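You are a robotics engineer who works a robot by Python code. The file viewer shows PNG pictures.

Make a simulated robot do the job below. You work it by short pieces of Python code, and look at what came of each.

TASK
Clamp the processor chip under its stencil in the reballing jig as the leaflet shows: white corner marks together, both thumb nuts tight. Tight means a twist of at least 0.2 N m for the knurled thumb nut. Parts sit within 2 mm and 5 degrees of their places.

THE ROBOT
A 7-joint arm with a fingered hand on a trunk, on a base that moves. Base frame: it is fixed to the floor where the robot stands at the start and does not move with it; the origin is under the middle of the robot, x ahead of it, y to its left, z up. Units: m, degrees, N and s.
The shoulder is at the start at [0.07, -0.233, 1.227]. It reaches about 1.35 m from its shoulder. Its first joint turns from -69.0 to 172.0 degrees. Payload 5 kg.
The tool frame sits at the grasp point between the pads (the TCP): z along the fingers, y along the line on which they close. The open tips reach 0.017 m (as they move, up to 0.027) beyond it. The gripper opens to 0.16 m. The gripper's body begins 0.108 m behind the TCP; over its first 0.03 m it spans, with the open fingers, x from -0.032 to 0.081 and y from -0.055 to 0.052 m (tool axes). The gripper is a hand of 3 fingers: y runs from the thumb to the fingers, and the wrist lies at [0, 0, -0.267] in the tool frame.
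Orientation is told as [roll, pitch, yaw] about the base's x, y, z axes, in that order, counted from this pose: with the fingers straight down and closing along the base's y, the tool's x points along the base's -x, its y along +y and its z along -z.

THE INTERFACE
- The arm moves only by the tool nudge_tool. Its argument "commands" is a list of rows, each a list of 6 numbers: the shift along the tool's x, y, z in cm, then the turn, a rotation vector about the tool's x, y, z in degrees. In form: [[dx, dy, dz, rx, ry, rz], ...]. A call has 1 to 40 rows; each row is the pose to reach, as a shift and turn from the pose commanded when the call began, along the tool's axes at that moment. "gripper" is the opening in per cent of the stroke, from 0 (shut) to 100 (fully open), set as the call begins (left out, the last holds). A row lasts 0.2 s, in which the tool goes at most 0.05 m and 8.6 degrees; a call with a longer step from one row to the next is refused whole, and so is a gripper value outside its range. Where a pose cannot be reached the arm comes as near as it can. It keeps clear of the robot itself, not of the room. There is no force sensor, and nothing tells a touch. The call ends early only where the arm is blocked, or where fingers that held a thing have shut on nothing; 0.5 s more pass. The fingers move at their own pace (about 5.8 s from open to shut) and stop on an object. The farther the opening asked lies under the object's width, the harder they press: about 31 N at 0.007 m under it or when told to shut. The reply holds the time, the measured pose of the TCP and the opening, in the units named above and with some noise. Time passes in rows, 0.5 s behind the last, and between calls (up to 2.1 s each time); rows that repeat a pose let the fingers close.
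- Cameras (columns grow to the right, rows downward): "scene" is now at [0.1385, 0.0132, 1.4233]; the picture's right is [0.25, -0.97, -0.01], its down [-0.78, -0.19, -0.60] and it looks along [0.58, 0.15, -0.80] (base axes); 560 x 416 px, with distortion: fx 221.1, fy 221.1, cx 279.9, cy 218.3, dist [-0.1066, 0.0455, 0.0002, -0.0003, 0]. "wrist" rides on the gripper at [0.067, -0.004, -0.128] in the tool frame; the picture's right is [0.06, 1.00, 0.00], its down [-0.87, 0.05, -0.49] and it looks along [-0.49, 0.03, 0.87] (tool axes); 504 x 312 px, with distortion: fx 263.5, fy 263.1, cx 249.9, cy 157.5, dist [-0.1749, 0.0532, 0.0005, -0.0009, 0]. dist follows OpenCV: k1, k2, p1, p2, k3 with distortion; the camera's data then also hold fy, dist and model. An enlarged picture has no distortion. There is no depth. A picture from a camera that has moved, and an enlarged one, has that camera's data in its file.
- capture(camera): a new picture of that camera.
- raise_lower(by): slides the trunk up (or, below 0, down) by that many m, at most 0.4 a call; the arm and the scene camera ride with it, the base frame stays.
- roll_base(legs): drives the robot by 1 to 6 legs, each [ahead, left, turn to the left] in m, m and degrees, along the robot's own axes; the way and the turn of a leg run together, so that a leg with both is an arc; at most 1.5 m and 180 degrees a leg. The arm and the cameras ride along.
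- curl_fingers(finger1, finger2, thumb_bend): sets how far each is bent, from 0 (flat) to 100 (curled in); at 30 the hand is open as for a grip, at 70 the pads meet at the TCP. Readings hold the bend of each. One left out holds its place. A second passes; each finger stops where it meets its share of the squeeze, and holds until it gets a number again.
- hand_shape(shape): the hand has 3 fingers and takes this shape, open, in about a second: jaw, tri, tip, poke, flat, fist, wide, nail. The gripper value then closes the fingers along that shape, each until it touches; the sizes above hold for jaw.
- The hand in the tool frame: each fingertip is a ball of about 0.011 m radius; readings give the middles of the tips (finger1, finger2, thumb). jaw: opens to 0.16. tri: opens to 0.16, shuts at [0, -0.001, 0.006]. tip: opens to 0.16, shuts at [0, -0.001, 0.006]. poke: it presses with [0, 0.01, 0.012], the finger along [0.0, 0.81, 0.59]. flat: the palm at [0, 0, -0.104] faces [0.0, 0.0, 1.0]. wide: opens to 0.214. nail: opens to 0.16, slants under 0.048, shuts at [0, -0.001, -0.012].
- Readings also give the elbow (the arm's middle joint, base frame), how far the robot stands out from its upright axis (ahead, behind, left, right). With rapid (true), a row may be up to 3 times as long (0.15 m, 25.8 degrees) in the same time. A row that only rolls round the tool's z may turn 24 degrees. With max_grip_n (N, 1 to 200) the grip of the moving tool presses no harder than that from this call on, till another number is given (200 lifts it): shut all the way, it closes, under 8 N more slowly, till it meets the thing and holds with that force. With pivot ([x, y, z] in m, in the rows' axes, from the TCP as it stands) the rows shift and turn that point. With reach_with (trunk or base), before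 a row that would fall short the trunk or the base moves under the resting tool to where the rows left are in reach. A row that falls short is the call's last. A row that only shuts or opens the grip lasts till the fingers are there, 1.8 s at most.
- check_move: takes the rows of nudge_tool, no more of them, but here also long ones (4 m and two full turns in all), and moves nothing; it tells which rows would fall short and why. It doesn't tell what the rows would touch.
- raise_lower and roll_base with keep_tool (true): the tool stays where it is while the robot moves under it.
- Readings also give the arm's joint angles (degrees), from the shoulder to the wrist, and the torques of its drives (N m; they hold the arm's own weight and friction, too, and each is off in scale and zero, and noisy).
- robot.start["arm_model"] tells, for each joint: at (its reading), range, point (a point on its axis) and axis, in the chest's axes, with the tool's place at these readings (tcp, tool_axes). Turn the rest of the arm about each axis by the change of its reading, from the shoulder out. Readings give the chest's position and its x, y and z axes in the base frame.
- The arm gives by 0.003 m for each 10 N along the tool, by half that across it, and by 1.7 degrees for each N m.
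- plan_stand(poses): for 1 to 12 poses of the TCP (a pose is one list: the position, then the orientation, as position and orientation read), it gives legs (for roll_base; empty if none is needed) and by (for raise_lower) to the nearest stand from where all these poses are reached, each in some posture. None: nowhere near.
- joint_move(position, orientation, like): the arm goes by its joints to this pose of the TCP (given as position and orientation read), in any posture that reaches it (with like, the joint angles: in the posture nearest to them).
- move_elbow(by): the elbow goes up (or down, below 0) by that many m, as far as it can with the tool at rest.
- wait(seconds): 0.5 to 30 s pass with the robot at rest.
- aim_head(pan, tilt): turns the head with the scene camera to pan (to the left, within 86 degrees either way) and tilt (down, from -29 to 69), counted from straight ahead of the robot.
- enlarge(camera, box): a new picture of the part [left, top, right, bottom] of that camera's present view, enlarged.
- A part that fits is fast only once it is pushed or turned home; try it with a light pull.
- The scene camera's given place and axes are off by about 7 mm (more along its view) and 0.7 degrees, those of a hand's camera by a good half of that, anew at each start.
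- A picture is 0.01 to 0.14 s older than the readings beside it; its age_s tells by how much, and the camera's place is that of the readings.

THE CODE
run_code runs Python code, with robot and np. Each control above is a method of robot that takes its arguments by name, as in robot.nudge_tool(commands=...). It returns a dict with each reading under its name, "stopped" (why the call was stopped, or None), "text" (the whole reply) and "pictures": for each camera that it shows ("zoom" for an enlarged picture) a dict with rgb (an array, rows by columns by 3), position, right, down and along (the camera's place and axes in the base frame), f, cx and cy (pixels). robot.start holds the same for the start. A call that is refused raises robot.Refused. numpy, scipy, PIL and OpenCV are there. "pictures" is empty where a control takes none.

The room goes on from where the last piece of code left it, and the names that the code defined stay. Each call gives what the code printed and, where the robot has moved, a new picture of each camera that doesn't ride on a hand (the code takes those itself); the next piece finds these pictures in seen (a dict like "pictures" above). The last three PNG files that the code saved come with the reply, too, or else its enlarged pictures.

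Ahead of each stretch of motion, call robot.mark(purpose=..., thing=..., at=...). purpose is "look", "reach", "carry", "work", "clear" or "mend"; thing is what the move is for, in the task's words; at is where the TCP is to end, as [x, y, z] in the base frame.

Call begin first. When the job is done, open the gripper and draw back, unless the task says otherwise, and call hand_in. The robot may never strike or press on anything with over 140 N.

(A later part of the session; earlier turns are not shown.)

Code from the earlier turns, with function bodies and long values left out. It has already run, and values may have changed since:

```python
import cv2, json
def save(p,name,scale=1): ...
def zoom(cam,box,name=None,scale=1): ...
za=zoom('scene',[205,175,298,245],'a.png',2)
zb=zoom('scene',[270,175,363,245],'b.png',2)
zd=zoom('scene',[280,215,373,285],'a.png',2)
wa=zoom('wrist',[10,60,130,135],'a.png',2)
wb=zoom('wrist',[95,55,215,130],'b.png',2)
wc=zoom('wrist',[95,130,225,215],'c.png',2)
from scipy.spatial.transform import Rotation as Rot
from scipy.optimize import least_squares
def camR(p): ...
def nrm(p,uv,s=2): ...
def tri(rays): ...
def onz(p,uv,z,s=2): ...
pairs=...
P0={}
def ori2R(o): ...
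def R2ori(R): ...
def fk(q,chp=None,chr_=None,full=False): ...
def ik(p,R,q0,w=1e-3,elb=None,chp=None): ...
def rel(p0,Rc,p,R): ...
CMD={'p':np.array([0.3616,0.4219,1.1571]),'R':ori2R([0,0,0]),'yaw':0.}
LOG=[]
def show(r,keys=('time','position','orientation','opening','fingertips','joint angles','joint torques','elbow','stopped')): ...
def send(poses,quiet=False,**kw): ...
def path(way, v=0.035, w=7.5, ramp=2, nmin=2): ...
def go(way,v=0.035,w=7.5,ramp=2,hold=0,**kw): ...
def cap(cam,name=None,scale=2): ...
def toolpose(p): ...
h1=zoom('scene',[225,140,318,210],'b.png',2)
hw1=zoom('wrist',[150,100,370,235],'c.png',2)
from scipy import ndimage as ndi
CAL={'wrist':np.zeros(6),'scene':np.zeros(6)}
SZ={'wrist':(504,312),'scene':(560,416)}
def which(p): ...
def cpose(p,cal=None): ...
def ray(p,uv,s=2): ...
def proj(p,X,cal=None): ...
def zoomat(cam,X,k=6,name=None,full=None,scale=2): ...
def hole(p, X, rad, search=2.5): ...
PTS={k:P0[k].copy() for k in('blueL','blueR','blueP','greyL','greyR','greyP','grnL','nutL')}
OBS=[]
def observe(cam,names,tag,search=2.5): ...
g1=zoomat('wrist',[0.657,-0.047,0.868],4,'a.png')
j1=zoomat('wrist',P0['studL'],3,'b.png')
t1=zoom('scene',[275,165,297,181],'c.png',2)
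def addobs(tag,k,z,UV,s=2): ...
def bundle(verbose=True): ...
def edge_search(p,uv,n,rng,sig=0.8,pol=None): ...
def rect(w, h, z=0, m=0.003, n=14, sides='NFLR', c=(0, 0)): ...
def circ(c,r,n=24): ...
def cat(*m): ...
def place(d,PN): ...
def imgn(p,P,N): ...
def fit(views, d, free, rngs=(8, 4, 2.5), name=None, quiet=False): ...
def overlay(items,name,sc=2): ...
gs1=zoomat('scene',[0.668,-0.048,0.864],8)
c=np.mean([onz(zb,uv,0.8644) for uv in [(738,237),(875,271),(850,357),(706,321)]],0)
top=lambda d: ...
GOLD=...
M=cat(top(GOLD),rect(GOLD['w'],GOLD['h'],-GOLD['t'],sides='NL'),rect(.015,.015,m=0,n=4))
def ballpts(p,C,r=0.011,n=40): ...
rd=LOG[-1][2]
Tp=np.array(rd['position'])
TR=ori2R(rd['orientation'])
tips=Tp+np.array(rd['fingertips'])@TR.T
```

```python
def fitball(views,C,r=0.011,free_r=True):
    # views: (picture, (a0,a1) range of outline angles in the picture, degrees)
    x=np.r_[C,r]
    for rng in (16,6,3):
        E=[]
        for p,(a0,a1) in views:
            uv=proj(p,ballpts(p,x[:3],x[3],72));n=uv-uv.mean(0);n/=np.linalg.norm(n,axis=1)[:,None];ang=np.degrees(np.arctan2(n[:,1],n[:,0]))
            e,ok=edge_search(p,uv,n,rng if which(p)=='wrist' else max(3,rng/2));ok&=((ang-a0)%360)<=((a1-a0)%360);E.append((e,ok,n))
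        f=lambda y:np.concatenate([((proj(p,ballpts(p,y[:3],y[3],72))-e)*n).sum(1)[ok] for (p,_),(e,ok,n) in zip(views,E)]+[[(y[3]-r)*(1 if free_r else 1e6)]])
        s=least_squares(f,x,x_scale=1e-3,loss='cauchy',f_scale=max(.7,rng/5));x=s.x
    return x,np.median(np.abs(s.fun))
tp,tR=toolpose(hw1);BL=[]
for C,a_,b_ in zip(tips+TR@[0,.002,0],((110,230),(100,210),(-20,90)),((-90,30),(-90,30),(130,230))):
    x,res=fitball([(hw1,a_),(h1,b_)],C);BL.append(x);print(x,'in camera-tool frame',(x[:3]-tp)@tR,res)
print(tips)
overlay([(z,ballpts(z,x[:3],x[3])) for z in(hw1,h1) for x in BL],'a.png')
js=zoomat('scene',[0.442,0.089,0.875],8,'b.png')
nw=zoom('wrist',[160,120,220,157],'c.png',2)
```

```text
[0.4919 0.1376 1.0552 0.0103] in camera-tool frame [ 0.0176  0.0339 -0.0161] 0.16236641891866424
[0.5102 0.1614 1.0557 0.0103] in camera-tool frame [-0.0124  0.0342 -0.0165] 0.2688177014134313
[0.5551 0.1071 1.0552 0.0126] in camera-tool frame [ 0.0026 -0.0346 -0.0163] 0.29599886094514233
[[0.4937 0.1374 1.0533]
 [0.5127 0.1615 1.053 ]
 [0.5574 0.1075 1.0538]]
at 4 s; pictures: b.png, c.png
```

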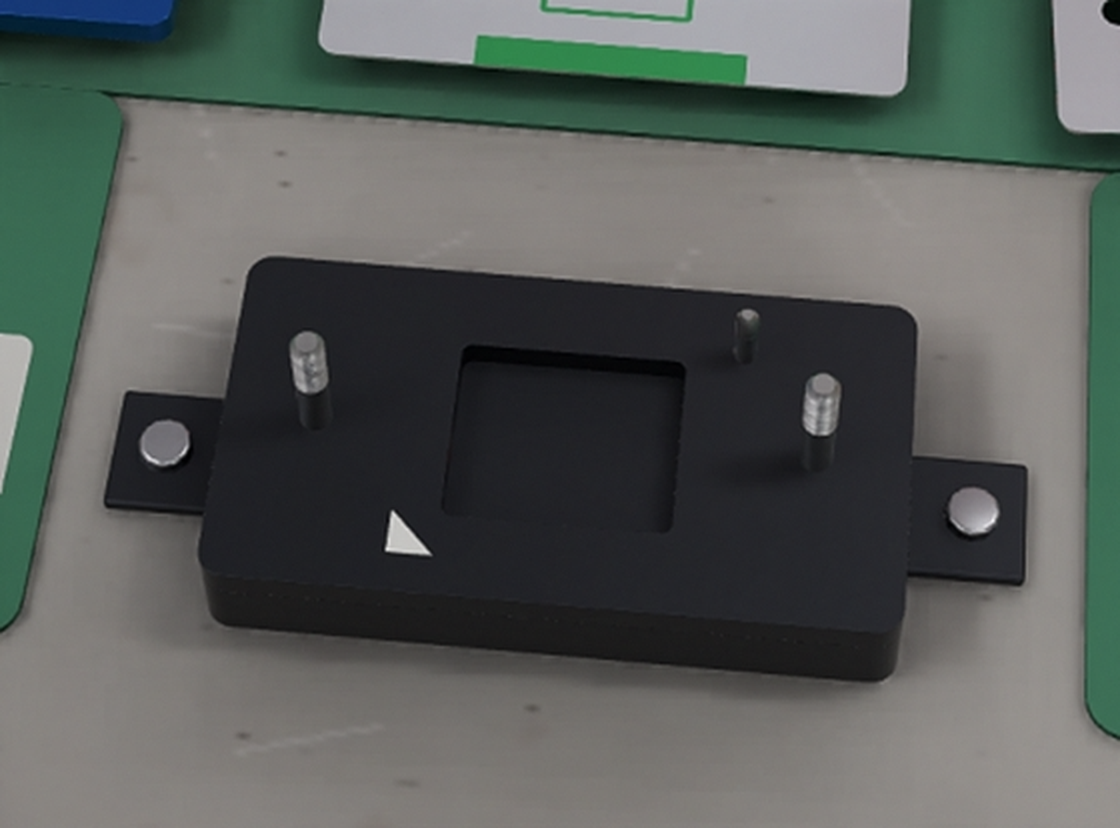

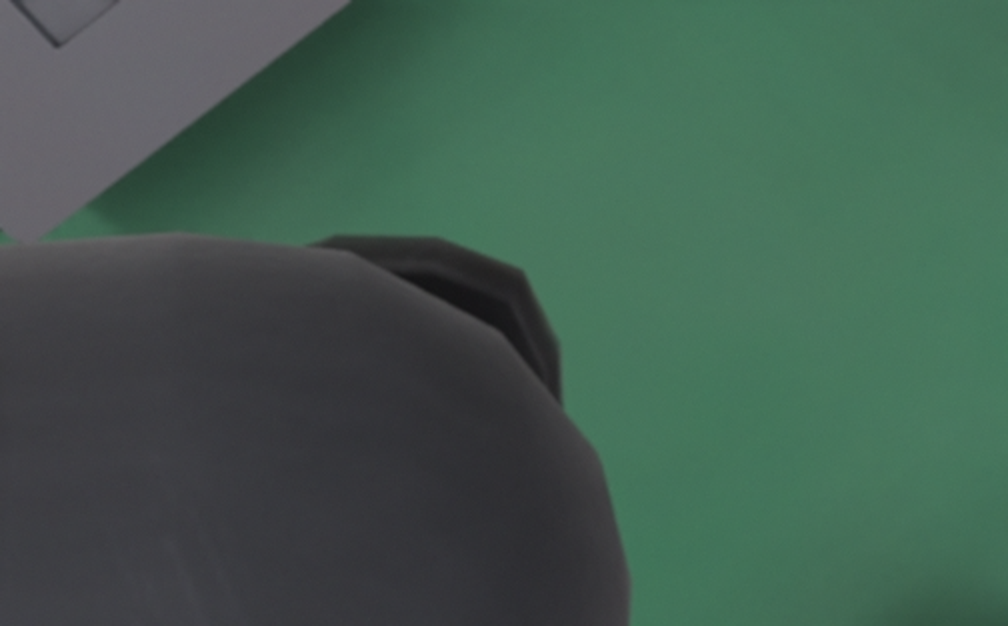

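```python
for a_,b_ in(((437,513),(561,345)),((472,527),(524,268)),((508,517),(439,237)),((535,495),(337,235))):
    X,e=tri([ray(t1,a_),ray(nw,b_)]);print((X-tp)@tR,'rel. ball',(X-BL[2][:3])@tR,e)
for i,x in enumerate(BL):
    k='ball%d'%i;PTS[k]=x[:3].copy();OBS.append(('w1m',k,hw1,proj(hw1,x[:3])));OBS.append(('s1m',k,h1,proj(h1,x[:3])))
def bundle(verbose=True):
    names=sorted({o[1] for o in OBS});ix={k:i for i,k in enumerate(names)}
    sg=[np.hypot(0.3,0.00008*z['f']/((PTS[k]-z['position'])@z['along']))*(2 if tag.endswith('m') else 1) for tag,k,z,c in OBS]
    O=np.array([o[2]['position'] for o in OBS]);RR=np.array([camR(o[2]) for o in OBS]);isw=np.array([which(o[2])=='wrist' for o in OBS]);I=np.array([ix[o[1]] for o in OBS])
    F=np.array([o[2]['f'] for o in OBS]);Cc=np.array([o[3]-[o[2]['cx'],o[2]['cy']] for o in OBS]);sg=np.array(sg);X0=np.array([PTS[k] for k in names])
    def f(x):
        X=x[12:].reshape(-1,3);Y=np.einsum('ni,nij->nj',X[I]-O,RR)
        for m,c in((isw,x[:6]),(~isw,x[6:12])): Y[m]=(Y[m]-c[:3])@Rot.from_rotvec(c[3:]).as_matrix()
        e=(F[:,None]*Y[:,:2]/Y[:,2:]-Cc)/sg[:,None]
        b=(X[ix['ball2']]-tp)@tR
        return np.r_[e.ravel(),x[:3]/.003,x[3:6]/.005,x[6:9]/.006,x[9:12]/.01,(X-X0).ravel()/.05,(b[2]+.0163)/1e-4,b[0]/.001,(b[1]+.0352)/.001]
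    s=least_squares(f,np.r_[CAL['wrist'],CAL['scene'],X0.ravel()],x_scale=1e-3,loss='soft_l1',f_scale=1.5);CAL['wrist']=s.x[:6];CAL['scene']=s.x[6:12]
    sd=np.sqrt(np.diag(np.linalg.inv(s.jac.T@s.jac)))
    for k in names: PTS[k]=s.x[12+3*ix[k]:15+3*ix[k]]
    print('wrist',s.x[:6]*1e3,(sd[:6]*1e3).round(1));print('scene',s.x[6:12]*1e3,(sd[6:12]*1e3).round(1),'rms',np.sqrt(np.mean(s.fun[:2*len(OBS)]**2)));print('balls',[(PTS['ball%d'%i]-tp)@tR for i in range(3)])
    if verbose:
        for k in (names if verbose is True else verbose): print(k,PTS[k],(sd[12+3*ix[k]:15+3*ix[k]]*1e3).round(1),' '.join('%s:%.1f'%(o[0],np.hypot(*s.fun[2*i:2*i+2])) for i,o in enumerate(OBS) if o[1]==k))
bundle(False)
GOLD=fit([(g1,top,(-1,0,0)),(gs1,top,(-1,0,0))],GOLD,['x','y','z','yaw','w','h'])
gx,gy=GOLD['x'],GOLD['y']
r=go([(gx-.012,gy+.015,0.945,80),(gx,gy,0.895,83.1)],v=0.035,hold=1)
w2=cap('wrist','a.png');p,R=toolpose(w2);print(p,R2ori(R))
```

```text
[ 0.0065 -0.0253 -0.006 ] rel. ball [0.0039 0.0094 0.0103] [np.float64(0.32), np.float64(0.32)]
[ 0.0094 -0.0265 -0.0058] rel. ball [0.0067 0.0081 0.0105] [np.float64(0.03), np.float64(0.03)]
[ 0.0109 -0.029  -0.0067] rel. ball [0.0083 0.0056 0.0096] [np.float64(0.28), np.float64(0.28)]
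[ 0.0113 -0.0318 -0.008 ] rel. ball [0.0087 0.0028 0.0083] [np.float64(0.21), np.float64(0.21)]
wrist [ 2.8317  2.3151  0.6721  1.6692  6.8422 -0.4572] [1.1 0.9 1.3 2.4 1.6 2.8]
scene [ 0.1395 -5.283   3.2289 -0.2872  0.6481  2.5286] [1.8 1.6 1.9 2.3 2.  3.3] rms 0.4284308350460531
balls [array([ 0.0158,  0.0334, -0.0166]), array([-0.0142,  0.0337, -0.017 ]), array([ 0.0005, -0.0352, -0.0163])]
{'x': 0.669, 'y': -0.0478, 'z': 0.8658, 'yaw': -6.9062, 'w': 0.0403, 'h': 0.0344, 't': 0.0117} med res 0.03 n 112
cmd [ 0.669  -0.0478  0.895 ] [ 0.   0.  83.1]
time=6.8; position=[0.6665, -0.046, 0.8943]; orientation=[0.5, -0.1, 82.8]; opening=0.0471; fingertips=[[0.0158, 0.0334, -0.0121], [-0.0148, 0.0333, -0.0118], [0.0001, -0.0352, -0.0128]]; joint angles=[119.2, 20.3, -124.6, 116.1, -57.7, 14.6, 8.7]; joint torques=[48.59, 0.83, 11.85, -7.03, -0.37, 0.06, -0.1]; elbow=[0.5522, -0.4008, 1.4729]; stopped=None
[ 0.6677 -0.0473  0.8943] [ 0.3347 -0.1354 82.9291]
at 7 s; pictures: scene, a.png
```

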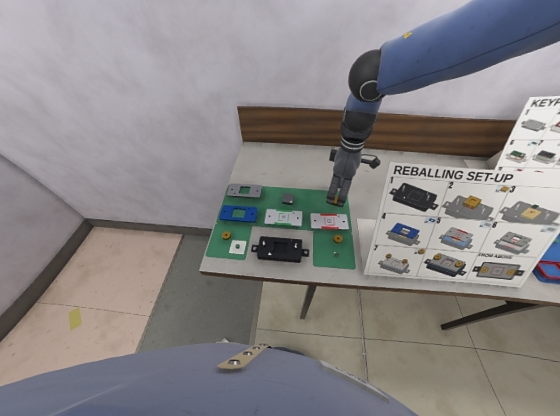

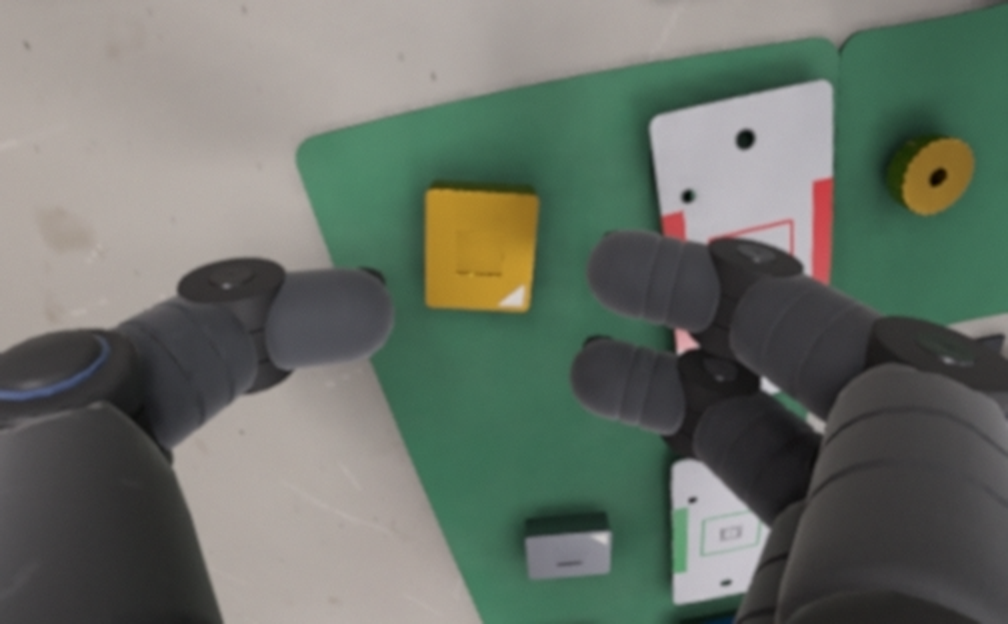

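```python
for k in('redL','redR','redP'): 
    o=[o for o in OBS if o[1]==k][0];PTS[k]=onz(o[2],o[3],PTS['grnR'][2],1)
o=[o for o in OBS if o[1]=='nutR'][0];PTS['nutR']=onz(o[2],o[3],PTS['nutL'][2],1)
observe('wrist',['redR','redP','nutR','grnL','grnP'],'w2')
bundle(['redR','redP','nutR','grnL','grnP','studL','studR','pin','tri_c','spot'])
G=[GOLD['x'],GOLD['y'],GOLD['z']]
g2=zoomat('wrist',G,3.5);gs2=zoomat('scene',G,6)
GOLD=fit([(g1,top,(-1,0,0)),(gs1,top,(-1,0,0)),(g2,top,(-1,0,0))],GOLD,['x','y','z','yaw','w','h'])
M=cat(top(GOLD),rect(.015,.015,m=0,n=4))
overlay([(g2,place(GOLD,M)[0]),(gs2,place(GOLD,M)[0])],'a.png')
p,R=toolpose(g2);print(p,R2ori(R))
```

```text
w2 [('redR', [0.2, 1.9]), ('redP', [-1.9, 3.3]), ('nutR', [3.9, 0.5]), ('grnL', [1.2, 6.5]), ('grnP', [0.7, 7.8])]
wrist [ 3.4014  3.4197  2.3285  6.1194  5.0433 -4.0605] [0.9 0.8 1.1 1.4 1.3 1.7]
scene [-1.3274 -6.9606  5.4204 -2.4017  2.7437 -2.8266] [1.5 1.2 1.4 1.7 1.7 2. ] rms 0.46353570997912014
balls [array([ 0.0149,  0.0336, -0.016 ]), array([-0.0149,  0.034 , -0.0163]), array([-0.0002, -0.0345, -0.0163])]
redR [ 0.5862 -0.0793  0.864 ] [0.8 0.9 1. ] s1:0.1 s0:0.1 w2:0.0
redP [ 0.603  -0.0615  0.8638] [0.8 0.9 1. ] s1:0.3 s0:0.2 w2:0.1
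nutR [ 0.5173 -0.0679  0.8677] [0.8 1.  0.9] s1:0.8 s0:0.3 w2:0.4
grnL [0.551  0.1521 0.8628] [0.6 0.8 0.9] s1:0.8 w0:1.1 s0:0.7 w1:0.5 w2:0.5
grnP [0.582  0.0799 0.8632] [0.6 0.8 0.9] s1:0.6 s0:0.5 w1:0.2 w2:0.7
studL [0.4375 0.135  0.898 ] [0.8 0.9 0.9] s0m:0.3 w0m:0.6 w1m:0.8
studR [0.451  0.0461 0.8985] [0.8 1.  1. ] s0m:0.1 w0m:0.1
pin [0.4688 0.0628 0.8862] [0.8 1.  1. ] s0m:0.4 w0m:0.4
tri_c [0.4142 0.1155 0.872 ] [0.8 1.  1. ] s0m:0.6 w0m:0.7 w1m:0.5
spot [0.3752 0.2353 0.8515] [0.8 1.  1. ] s0m:0.3 w0m:0.8 w1m:1.2
{'x': 0.6695, 'y': -0.0469, 'z': 0.8664, 'yaw': -6.6539, 'w': 0.0402, 'h': 0.0343, 't': 0.0117} med res 0.28 n 168
[ 0.6677 -0.0473  0.8943] [ 0.3347 -0.1354 82.9291]
at 7 s; pictures: none, as the robot has not moved
```

View /workdir/runs/start0/a.png

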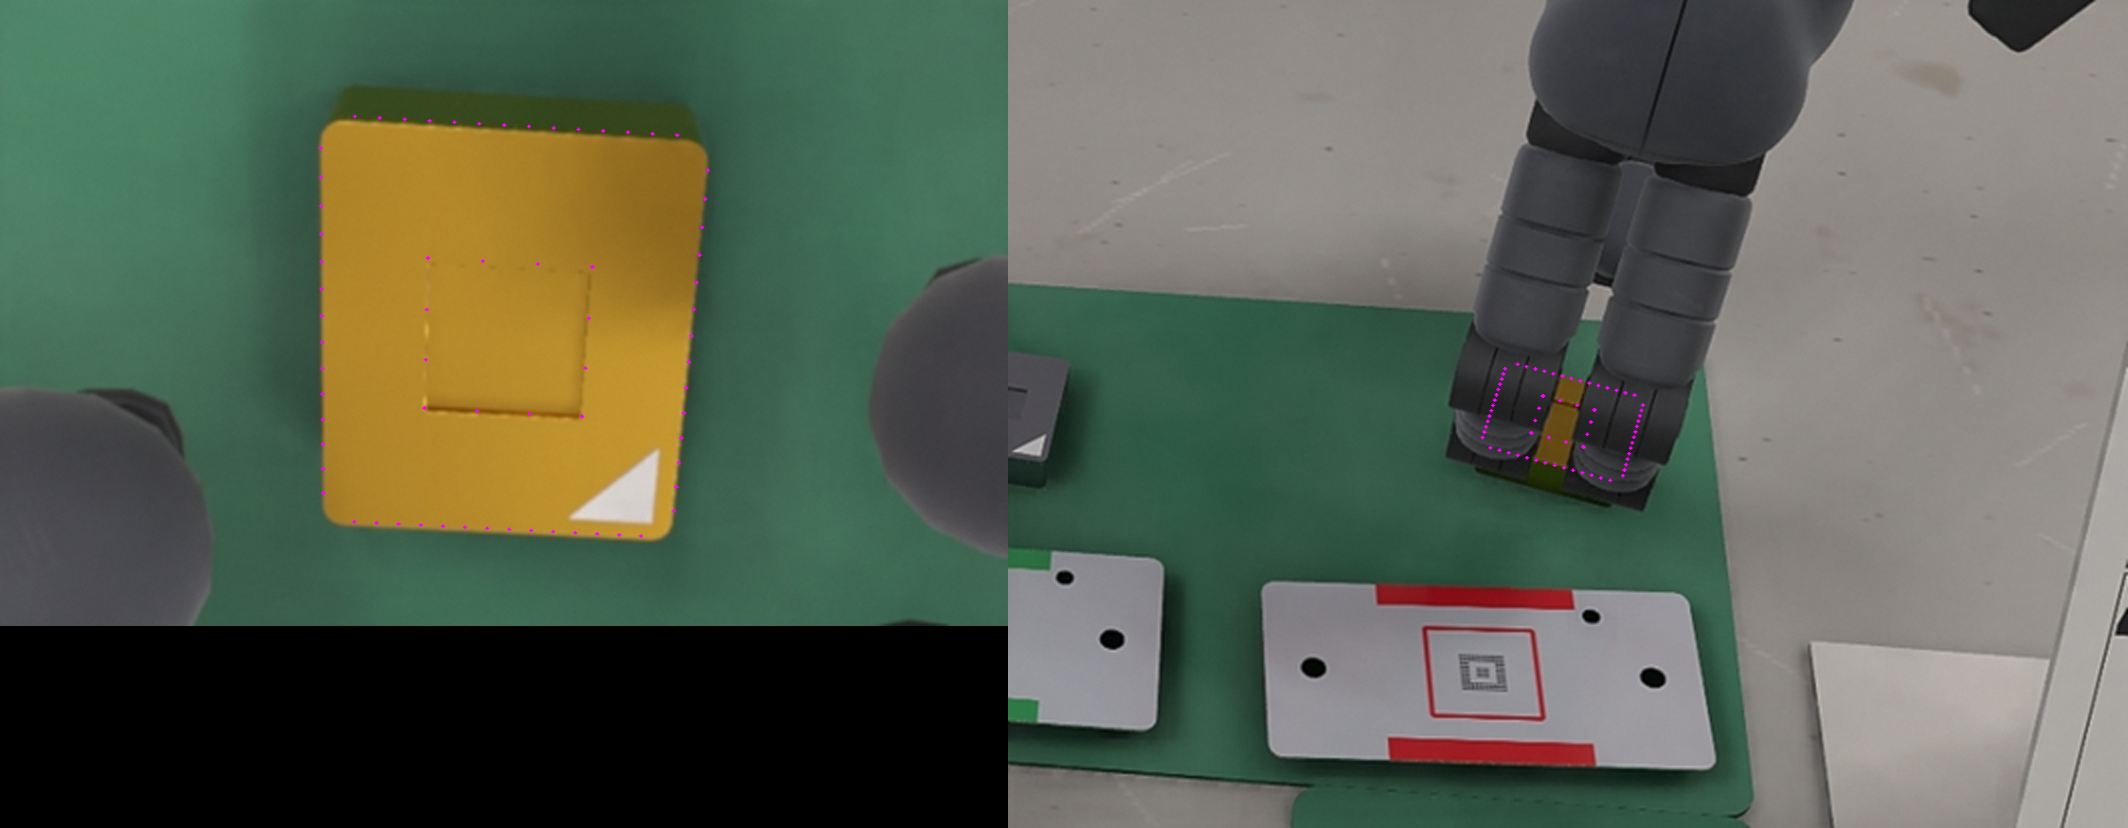

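```python
def addfit(tag,k,p,model,d,pol,free=('x','y','z','yaw'),pts=((0,0,0),)):
    dd=fit([(p,model,pol)],d,list(free),rngs=(4,2.5),quiet=True)
    for i,q in enumerate(pts):
        X=place(dd,(np.array([q],float),np.zeros((1,3))))[0][0];kk=k+(str(i) if i else '');PTS.setdefault(kk,X);OBS.append((tag,kk,p,proj(p,X)))
    return dd
for t_,p_ in(('w1',g1),('s1',gs1),('w2',g2)): print(addfit(t_,'gold0',p_,top,GOLD,(-1,0,0)))
bundle(['gold0'])
def offs():
    w=cap('wrist');p,R=toolpose(w);o=R2ori(R);dy=(CMD['yaw']-o[2]+180)%360-180
    print('actual',p,o.round(2),'cmd-actual mm',((CMD['p']-p)*1e3).round(1),round(dy,2));return CMD['p']-p,dy
e,dy=offs();G=PTS['gold0'];T=G+[0,0,0.0015-0.0163]+e
r=go([(T[0],T[1],0.878,83.35+dy),(*T,83.35+dy)],v=0.012,hold=0)
offs()
g3=zoom('wrist',[150,95,370,232],'a.png',2)
r=send([(CMD['p'],[0,0,CMD['yaw']])],gripper=0,max_grip_n=12)
offs()
g4=zoom('wrist',[150,95,370,232],'b.png',2)
```

```text
{'x': np.float64(0.6690319483332007), 'y': np.float64(-0.04666116938357169), 'z': np.float64(0.8670340695257388), 'yaw': np.float64(-6.684107352921673), 'w': np.float64(0.04024230922945468), 'h': np.float64(0.034296660891120406), 't': np.float64(0.011713003932201317)}
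{'x': np.float64(0.671100860429904), 'y': np.float64(-0.04706562094247688), 'z': np.float64(0.8646880231045818), 'yaw': np.float64(-6.626641451581152), 'w': np.float64(0.04024230922945468), 'h': np.float64(0.034296660891120406), 't': np.float64(0.011713003932201317)}
{'x': np.float64(0.6696060621465856), 'y': np.float64(-0.04654692595622818), 'z': np.float64(0.8666175649268447), 'yaw': np.float64(-6.649414655715931), 'w': np.float64(0.04024230922945468), 'h': np.float64(0.034296660891120406), 't': np.float64(0.011713003932201317)}
wrist [ 3.0527  3.2049  2.1739  6.1437  5.0954 -5.4316] [0.8 0.8 1.1 1.3 1.2 1.6]
scene [-0.5857 -6.6792  5.4107 -1.822   2.3963 -4.4184] [1.5 1.2 1.3 1.5 1.7 1.9] rms 0.4983669865090613
balls [array([ 0.0152,  0.0332, -0.016 ]), array([-0.0147,  0.0337, -0.0162]), array([-0.    , -0.0348, -0.0163])]
gold0 [ 0.6698 -0.047   0.8669] [0.7 0.8 1. ] w1:1.4 s1:0.8 w2:1.6
actual [ 0.6677 -0.0473  0.8943] [ 0.33 -0.14 82.93] cmd-actual mm [ 1.3 -0.5  0.7] 0.17
cmd [ 0.6711 -0.0475  0.8528] [ 0.    0.   83.52]
time=8.3; position=[0.6686, -0.0466, 0.8539]; orientation=[0.4, 0.0, 83.4]; opening=0.0471; fingertips=[[0.0158, 0.0334, -0.0121], [-0.0148, 0.0333, -0.0118], [0.0001, -0.0352, -0.0128]]; joint angles=[116.1, 19.4, -126.3, 115.1, -56.1, 11.4, 7.8]; joint torques=[49.63, 1.72, 11.66, -6.97, -0.3, -0.06, -0.12]; elbow=[0.5649, -0.3913, 1.4474]; stopped=None
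actual [ 0.6689 -0.0454  0.853 ] [ 0.38 -0.18 83.42] cmd-actual mm [ 2.2 -2.1 -0.2] 0.1
cmd [ 0.6711 -0.0475  0.8528] [ 0.    0.   83.52]
time=9.8; position=[0.6694, -0.048, 0.8551]; orientation=[0.2, -0.2, 83.4]; opening=0.028; fingertips=[[0.0152, 0.0229, -0.0122], [-0.0147, 0.0229, -0.0116], [0.0001, -0.0261, -0.0141]]; joint angles=[116.2, 19.5, -126.3, 115.1, -56.1, 11.4, 7.8]; joint torques=[47.31, 0.95, 10.5, -6.01, -0.43, -0.04, -0.05]; elbow=[0.5641, -0.3911, 1.4467]; stopped=None
actual [ 0.6701 -0.0458  0.8534] [ 0.24 -0.24 83.38] cmd-actual mm [ 1.  -1.7 -0.6] 0.14
at 10 s; pictures: scene, a.png, b.png
```

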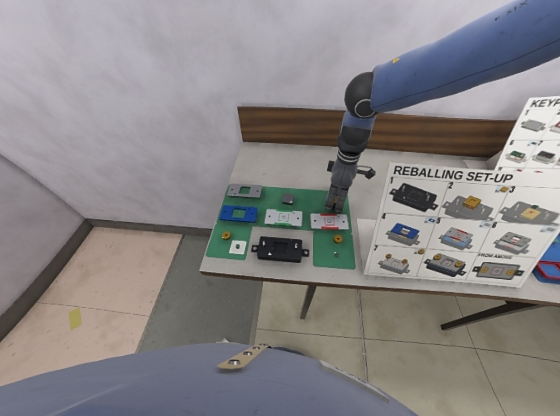

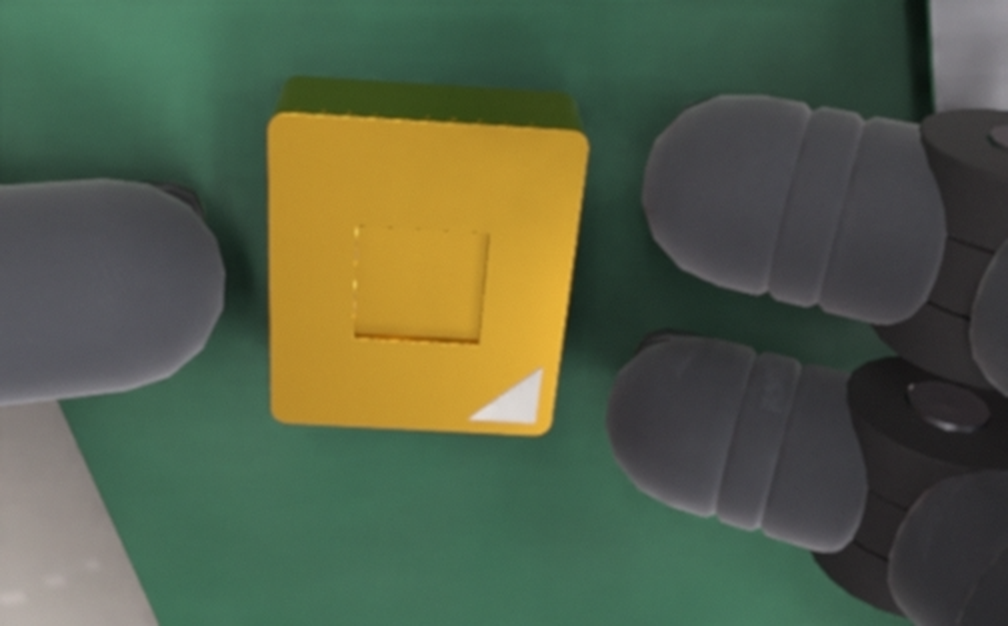

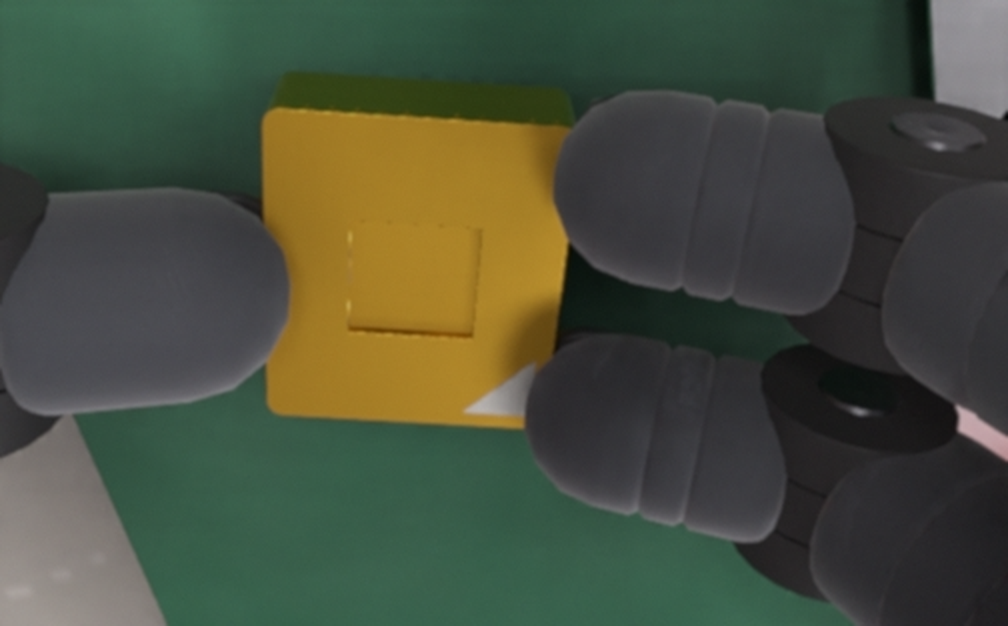

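```python
n4=zoom('wrist',[180,110,260,160],'a.png',2)
n5=zoom('wrist',[240,100,320,190],'b.png',2)
d3=fit([(g3,top,(-1,0,0))],dict(GOLD,x=G[0],y=G[1],z=G[2]),['x','y','z','yaw'])
d4=fit([(g4,top,(-1,0,0))],d3,['x','y','z','yaw'])
gs4=zoomat('scene',G,6,'c.png')
```

```text
{'x': 0.6691, 'y': -0.0454, 'z': 0.8669, 'yaw': -6.576, 'w': 0.0402, 'h': 0.0343, 't': 0.0117} med res 0.03 n 56
{'x': 0.671, 'y': -0.0456, 'z': 0.8655, 'yaw': -6.5994, 'w': 0.0402, 'h': 0.0343, 't': 0.0117} med res 0.22 n 46
at 10 s; pictures: a.png, b.png, c.png
```

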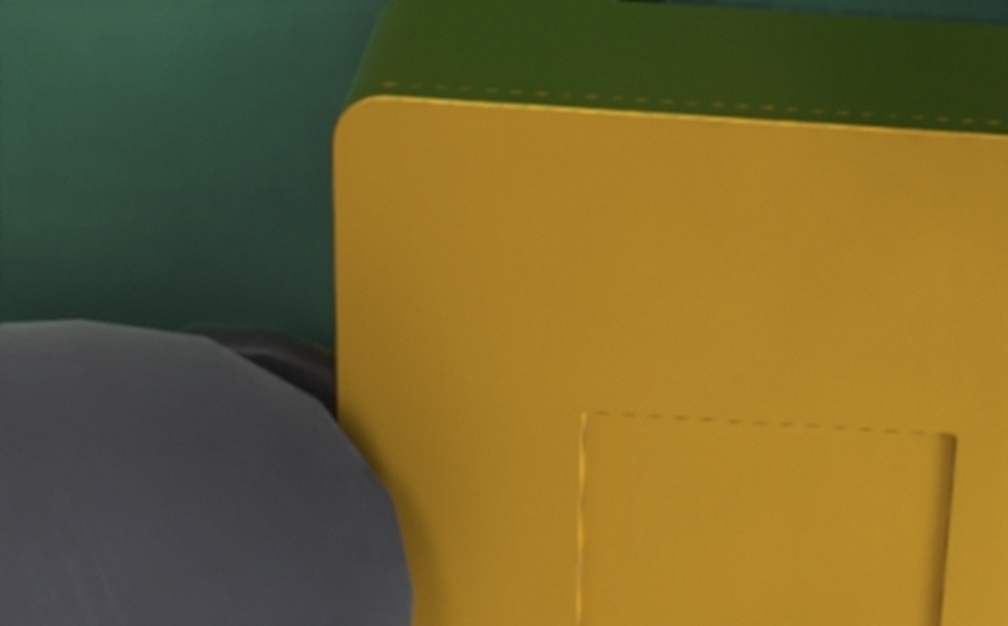

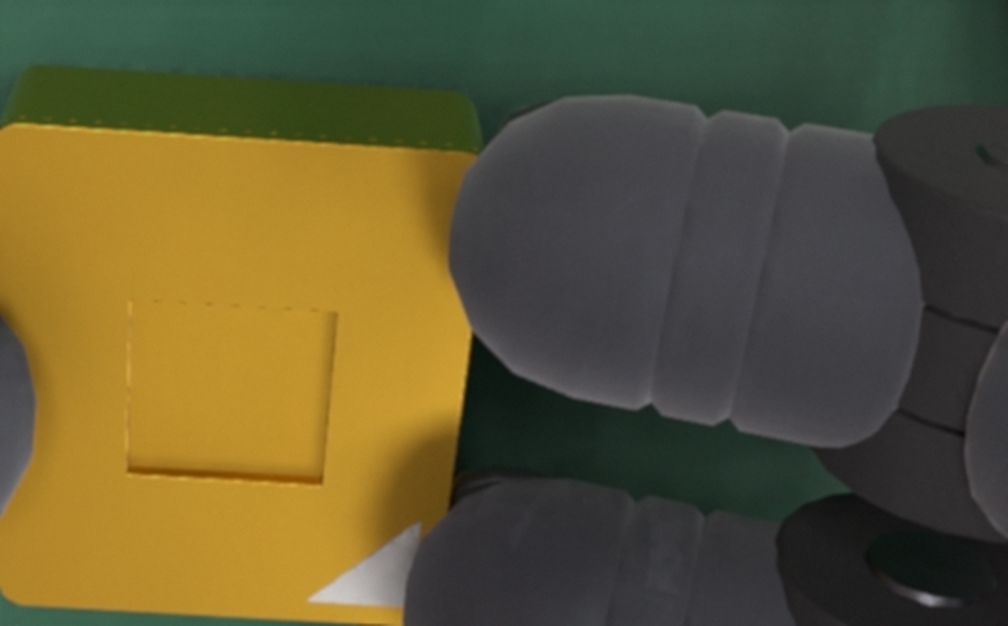

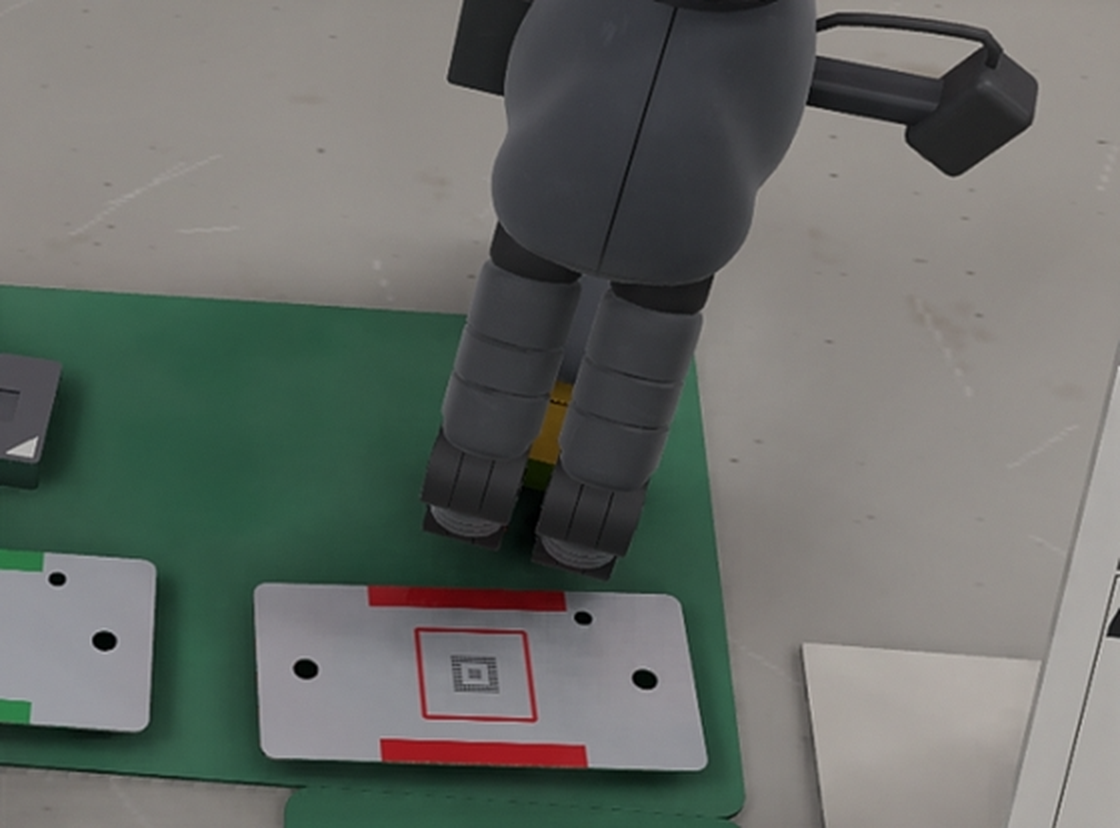

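```python
J=(PTS['studL']+PTS['studR'])/2
robot.mark(purpose='carry',thing='gold chip insert of the jig',at=[float(J[0]),float(J[1]),0.868])
p=CMD['p'].copy()
r=go([(p[0],p[1],p[2]+0.035,CMD['yaw'])],v=0.009,ramp=1)
offs()
g5=zoom('wrist',[150,95,370,232],'a.png',2)
d5=fit([(g5,top,(-1,0,0))],dict(d4,z=d4['z']+.035),['x','y','z','yaw','rx','ry'],rngs=(12,6,3,2.5))
```

```text
cmd [ 0.6711 -0.0475  0.8878] [ 0.    0.   83.52]
time=11.2; position=[0.6702, -0.0466, 0.8882]; orientation=[0.2, -0.2, 83.4]; opening=0.0233; fingertips=[[0.015, 0.0219, -0.0107], [-0.0152, 0.0222, -0.011], [0.0, -0.0271, -0.0131]]; joint angles=[118.5, 20.2, -124.6, 115.6, -57.7, 14.0, 7.9]; joint torques=[48.16, 0.58, 12.02, -7.75, -0.49, 0.06, -0.15]; elbow=[0.5517, -0.3992, 1.4665]; stopped=None
actual [ 0.6702 -0.0447  0.8877] [ 0.31 -0.33 83.45] cmd-actual mm [ 0.9 -2.8  0.1] 0.08
Traceback (most recent call last):
  File "code22", line 7, in <module>
    d5=fit([(g5,top,(-1,0,0))],dict(d4,z=d4['z']+.035),['x','y','z','yaw','rx','ry'],rngs=(12,6,3,2.5))
  File "code16", line 40, in fit
    s=least_squares(f,[d[k] for k in free],x_scale=[1 if k in('yaw','rx','ry') else 1e-3 for k in free],loss='cauchy',f_scale=max(.6,rng/5));d.update(zip(free,s.x))
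                       ~^^^
KeyError: 'rx'
at 11 s; pictures: scene, a.png
```

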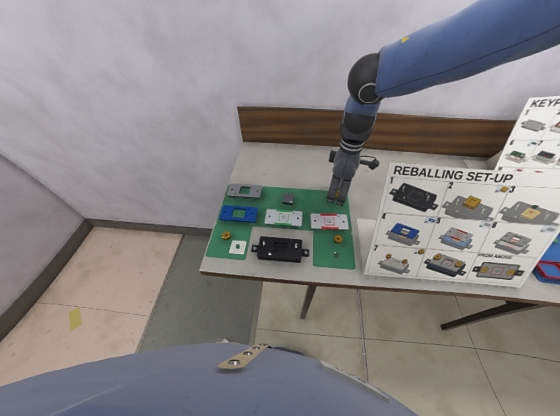

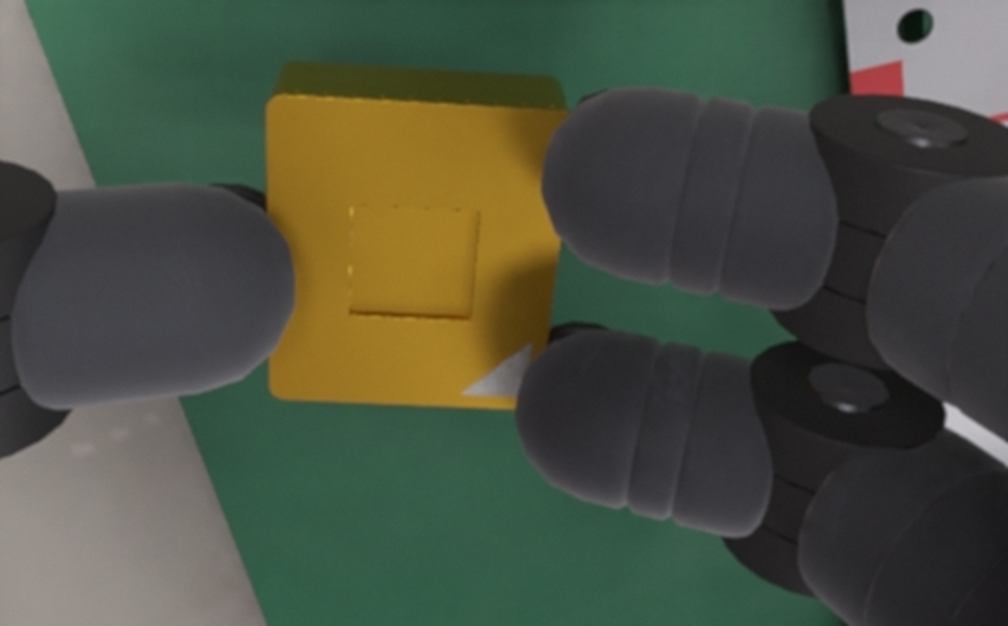

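```python
def sub(PN,fn):
    m=np.array([fn(q) for q in PN[0]]);return PN[0][m],PN[1][m]
vis=lambda d:sub(rect(d['w'],d['h'],n=30),lambda q:(abs(q[1])>.0195 and q[0]>-.012) or (q[0]>.017 and (q[1]<-.010 or q[1]>.014)) or (q[0]<-.017 and 0<q[1]<.010))
d5=fit([(g5,vis,(-1,0,0))],dict(d4,z=d4['z']+.032,rx=0,ry=0),['x','y','z','yaw','rx','ry'],rngs=(12,6,3,2.5))
d5b=fit([(g5,vis,(-1,0,0))],dict(d5,rx=0,ry=0),['x','y','z','yaw'],rngs=(6,3,2.5))
def inhand(d,pic):
    p,R=toolpose(pic);return (np.array([d['x'],d['y'],d['z']])-p)@R,(d['yaw']-R2ori(R)[2])
print(inhand(d3,g3),inhand(d5,g5),inhand(d5b,g5))
jy=np.degrees(np.arctan2(*(PTS['studL']-PTS['studR'])[[1,0]]))-90
JIG=dict(x=J[0],y=J[1],z=PTS['tri_c'][2],yaw=jy,w=.124,h=.066,pw=.041,ph=.035)
JIG=fit([(js,lambda d:rect(d['w'],d['h'],m=.008,sides='F'),(1,1,1)),(js,lambda d:sub(rect(d['w'],d['h'],m=.008,sides='LR',n=30),lambda q:q[0]>.004),(1,1,1)),(j1,lambda d:rect(d['w'],d['h'],m=.008,sides='FLN',n=30),(1,1,1)),(wa,lambda d:rect(d['w'],d['h'],m=.008,sides='FR'),(1,1,1))],JIG,['x','y','z','yaw','w','h'])
jm=lambda d:cat(rect(d['w'],d['h'],m=.006),rect(d['pw'],d['ph']),circ([0,.045,.026],.003,12),circ([0,-.045,.026],.003,12))
overlay([(js,place(JIG,jm(JIG))[0]),(j1,place(JIG,jm(JIG))[0])],'o.png')
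```

```text
{'x': 0.6713, 'y': -0.0447, 'z': 0.8961, 'yaw': -6.5103, 'w': 0.0402, 'h': 0.0343, 't': 0.0117, 'rx': 1.0232, 'ry': -0.8638} med res 0.02 n 72
{'x': 0.6711, 'y': -0.0452, 'z': 0.897, 'yaw': -6.3746, 'w': 0.0402, 'h': 0.0343, 't': 0.0117, 'rx': 0.0, 'ry': 0.0} med res 0.24 n 72
(array([-0.0001, -0.0001, -0.0139]), np.float64(-89.9952842577465)) (array([-0.0001, -0.001 , -0.0084]), np.float64(-89.95537762634163)) (array([ 0.0003, -0.001 , -0.0093]), np.float64(-89.81962220977688))
{'x': 0.4445, 'y': 0.0898, 'z': 0.8722, 'yaw': 8.6556, 'w': 0.124, 'h': 0.0658, 'pw': 0.041, 'ph': 0.035} med res 0.22 n 108
at 11 s; pictures: none, as the robot has not moved
```

View /workdir/runs/start0/o.png

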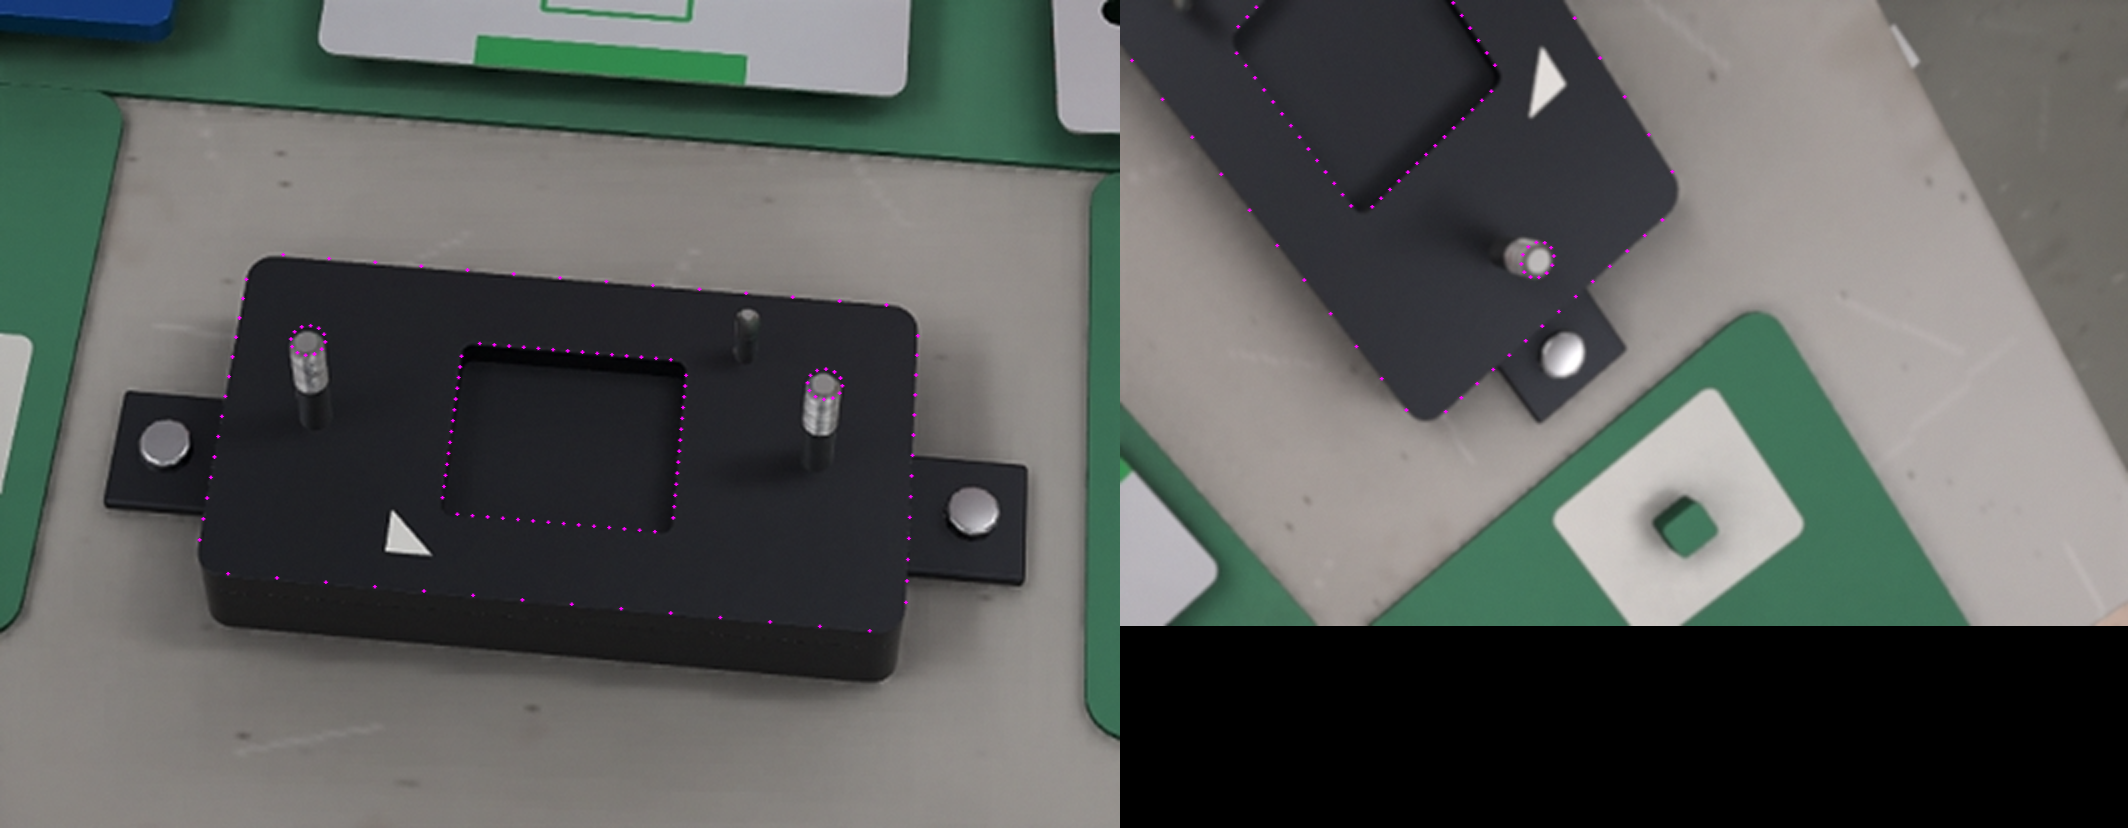

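```python
JY=JIG['yaw'];ih,dyaw=inhand(d5,g5)
def tcp_for(target,ih,yaw): return np.array(target)-ori2R([0,0,yaw])@ih
T=tcp_for([JIG['x'],JIG['y'],JIG['z']+0.012+0.012],ih,JY+90)+[0.001,-0.0005,0]
p=CMD['p'].copy()
r=go([(p[0]-.02,p[1]+.02,0.912,86),(T[0]+.015,T[1]-.003,0.918,JY+89),(*T,JY+90.1)],v=0.025,ramp=3,hold=1)
offs()
w6=cap('wrist','b.png')
g6=zoom('wrist',[150,95,370,232]);j6=zoom('wrist',[90,40,400,232],'a.png',2)
```

```text
cmd [0.4445 0.089  0.8879] [ 0.    0.   98.76]
time=12.8; position=[0.6054, 0.0083, 0.915]; orientation=[0.0, 0.3, 89.5]; opening=0.0063; fingertips=[[0.0156, 0.013, -0.0128], [-0.0154, 0.0129, -0.0125], [0.0, -0.0163, -0.0135]]; joint angles=[120.9, 15.8, -120.5, 121.5, -57.7, 14.5, 12.4]; joint torques=[45.65, 3.67, 11.24, -6.29, -0.48, -0.42, 0.18]; elbow=[0.5494, -0.3548, 1.491]; stopped=stopped in row 6: the held thing left the tool; the commanded pose is now the measured one
STOPPED time: 12.8
position: [0.6054, 0.0083, 0.915]
orientation: [0.0, 0.3, 89.5]
opening: 0.0063
shape: nail
bend: [73.0, 73.0, 59.0]
fingertips: [[0.0156, 0.013, -0.0128], [-0.0154, 0.0129, -0.0125], [0.0, -0.0163, -0.0135]]
joint angles: [120.9, 15.8, -120.5, 121.5, -57.7, 14.5, 12.4]
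joint torques: [45.65, 3.67, 11.24, -6.29, -0.48, -0.42, 0.18]
elbow: [0.5494, -0.3548, 1.491]
joints allow a turn about the tool's z of: [160.0, -190.0]
trunk travel left (down, up): [-0.617, 0.323]
robot x, y, heading: [0.0026, 0.0013, -0.1]
stands out: [0.689, 0.28, 0.28, 0.456]
chest position: [0.0109, -0.0093, 1.2269]
chest axes: [[1.0, -0.0001, -0.009], [0.0001, 1.0, 0.007], [0.009, -0.007, 0.9999]]
head pan, tilt: [14.2, 52.9]
stopped in row 6: the held thing left the tool; the commanded pose is now the measured one
actual [0.6038 0.0073 0.9158] [ 0.15  0.13 89.53] cmd-actual mm [-159.3   81.6  -27.9] 9.23
at 13 s; pictures: scene, b.png, a.png
```

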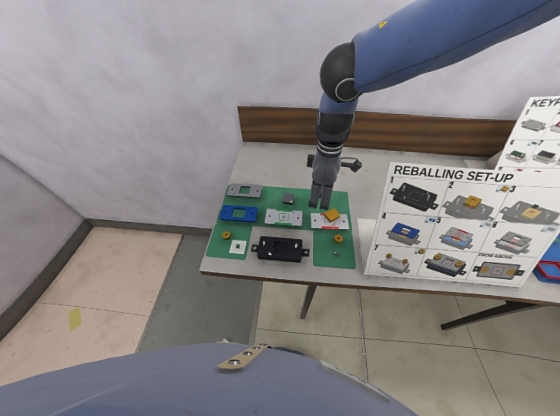

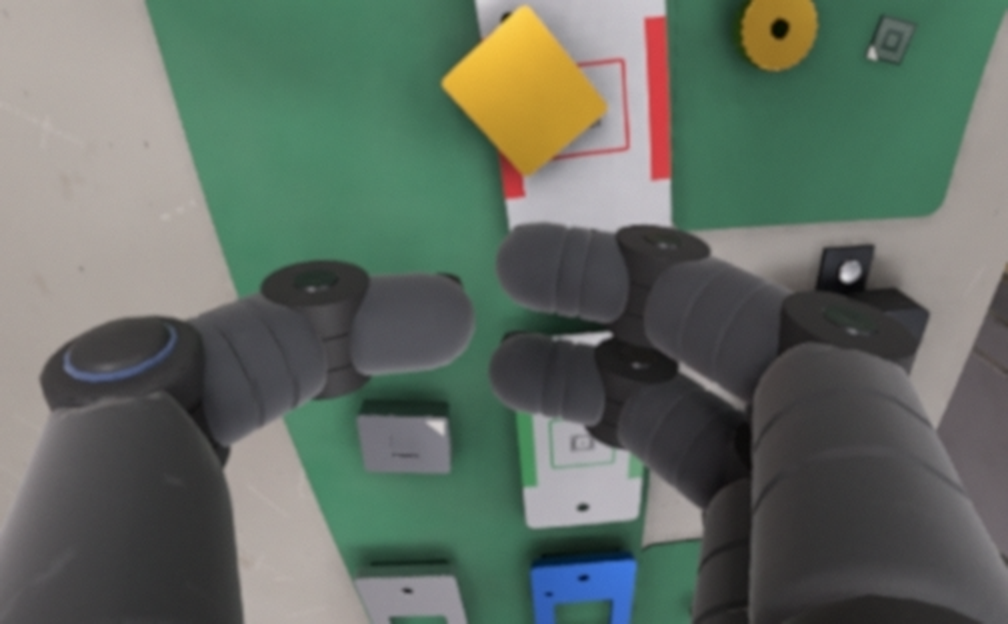

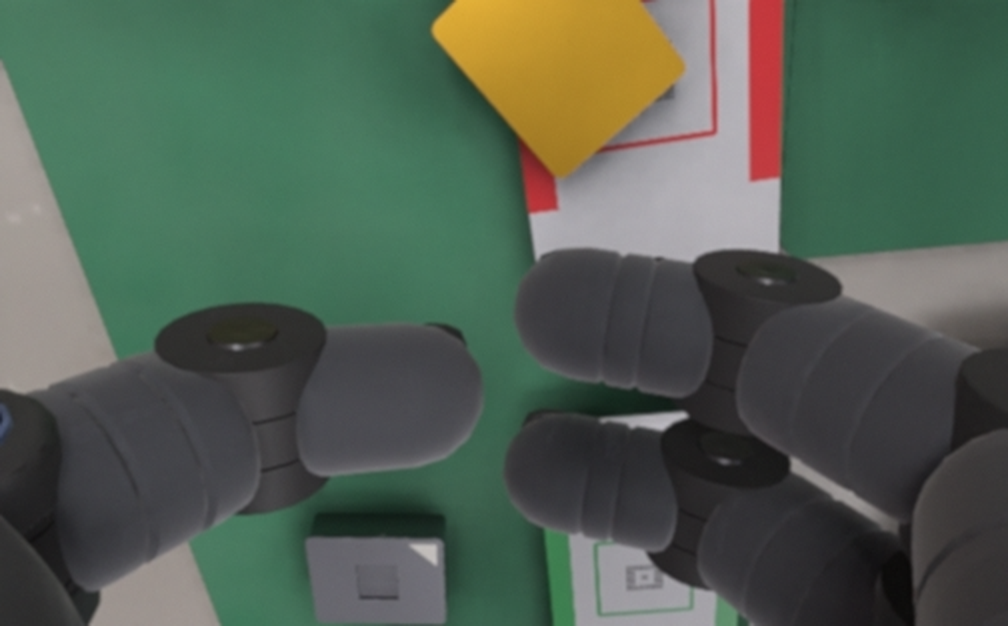

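```python
CMD.update(p=np.array([0.6054,0.0083,0.915]),R=ori2R([0.1,0.2,89.5]),yaw=89.5)
w7=cap('wrist');print(toolpose(w7)[0],R2ori(toolpose(w7)[1]))
s7=zoom('scene',[300,195,362,241],'a.png',2)
g7=zoom('wrist',[200,0,360,100],'b.png',2)
c7=zoom('wrist',[360,0,470,68],'c.png',2)
```

```text
[0.6038 0.0073 0.9158] [ 0.1488  0.132  89.5267]
at 13 s; pictures: a.png, b.png, c.png
```

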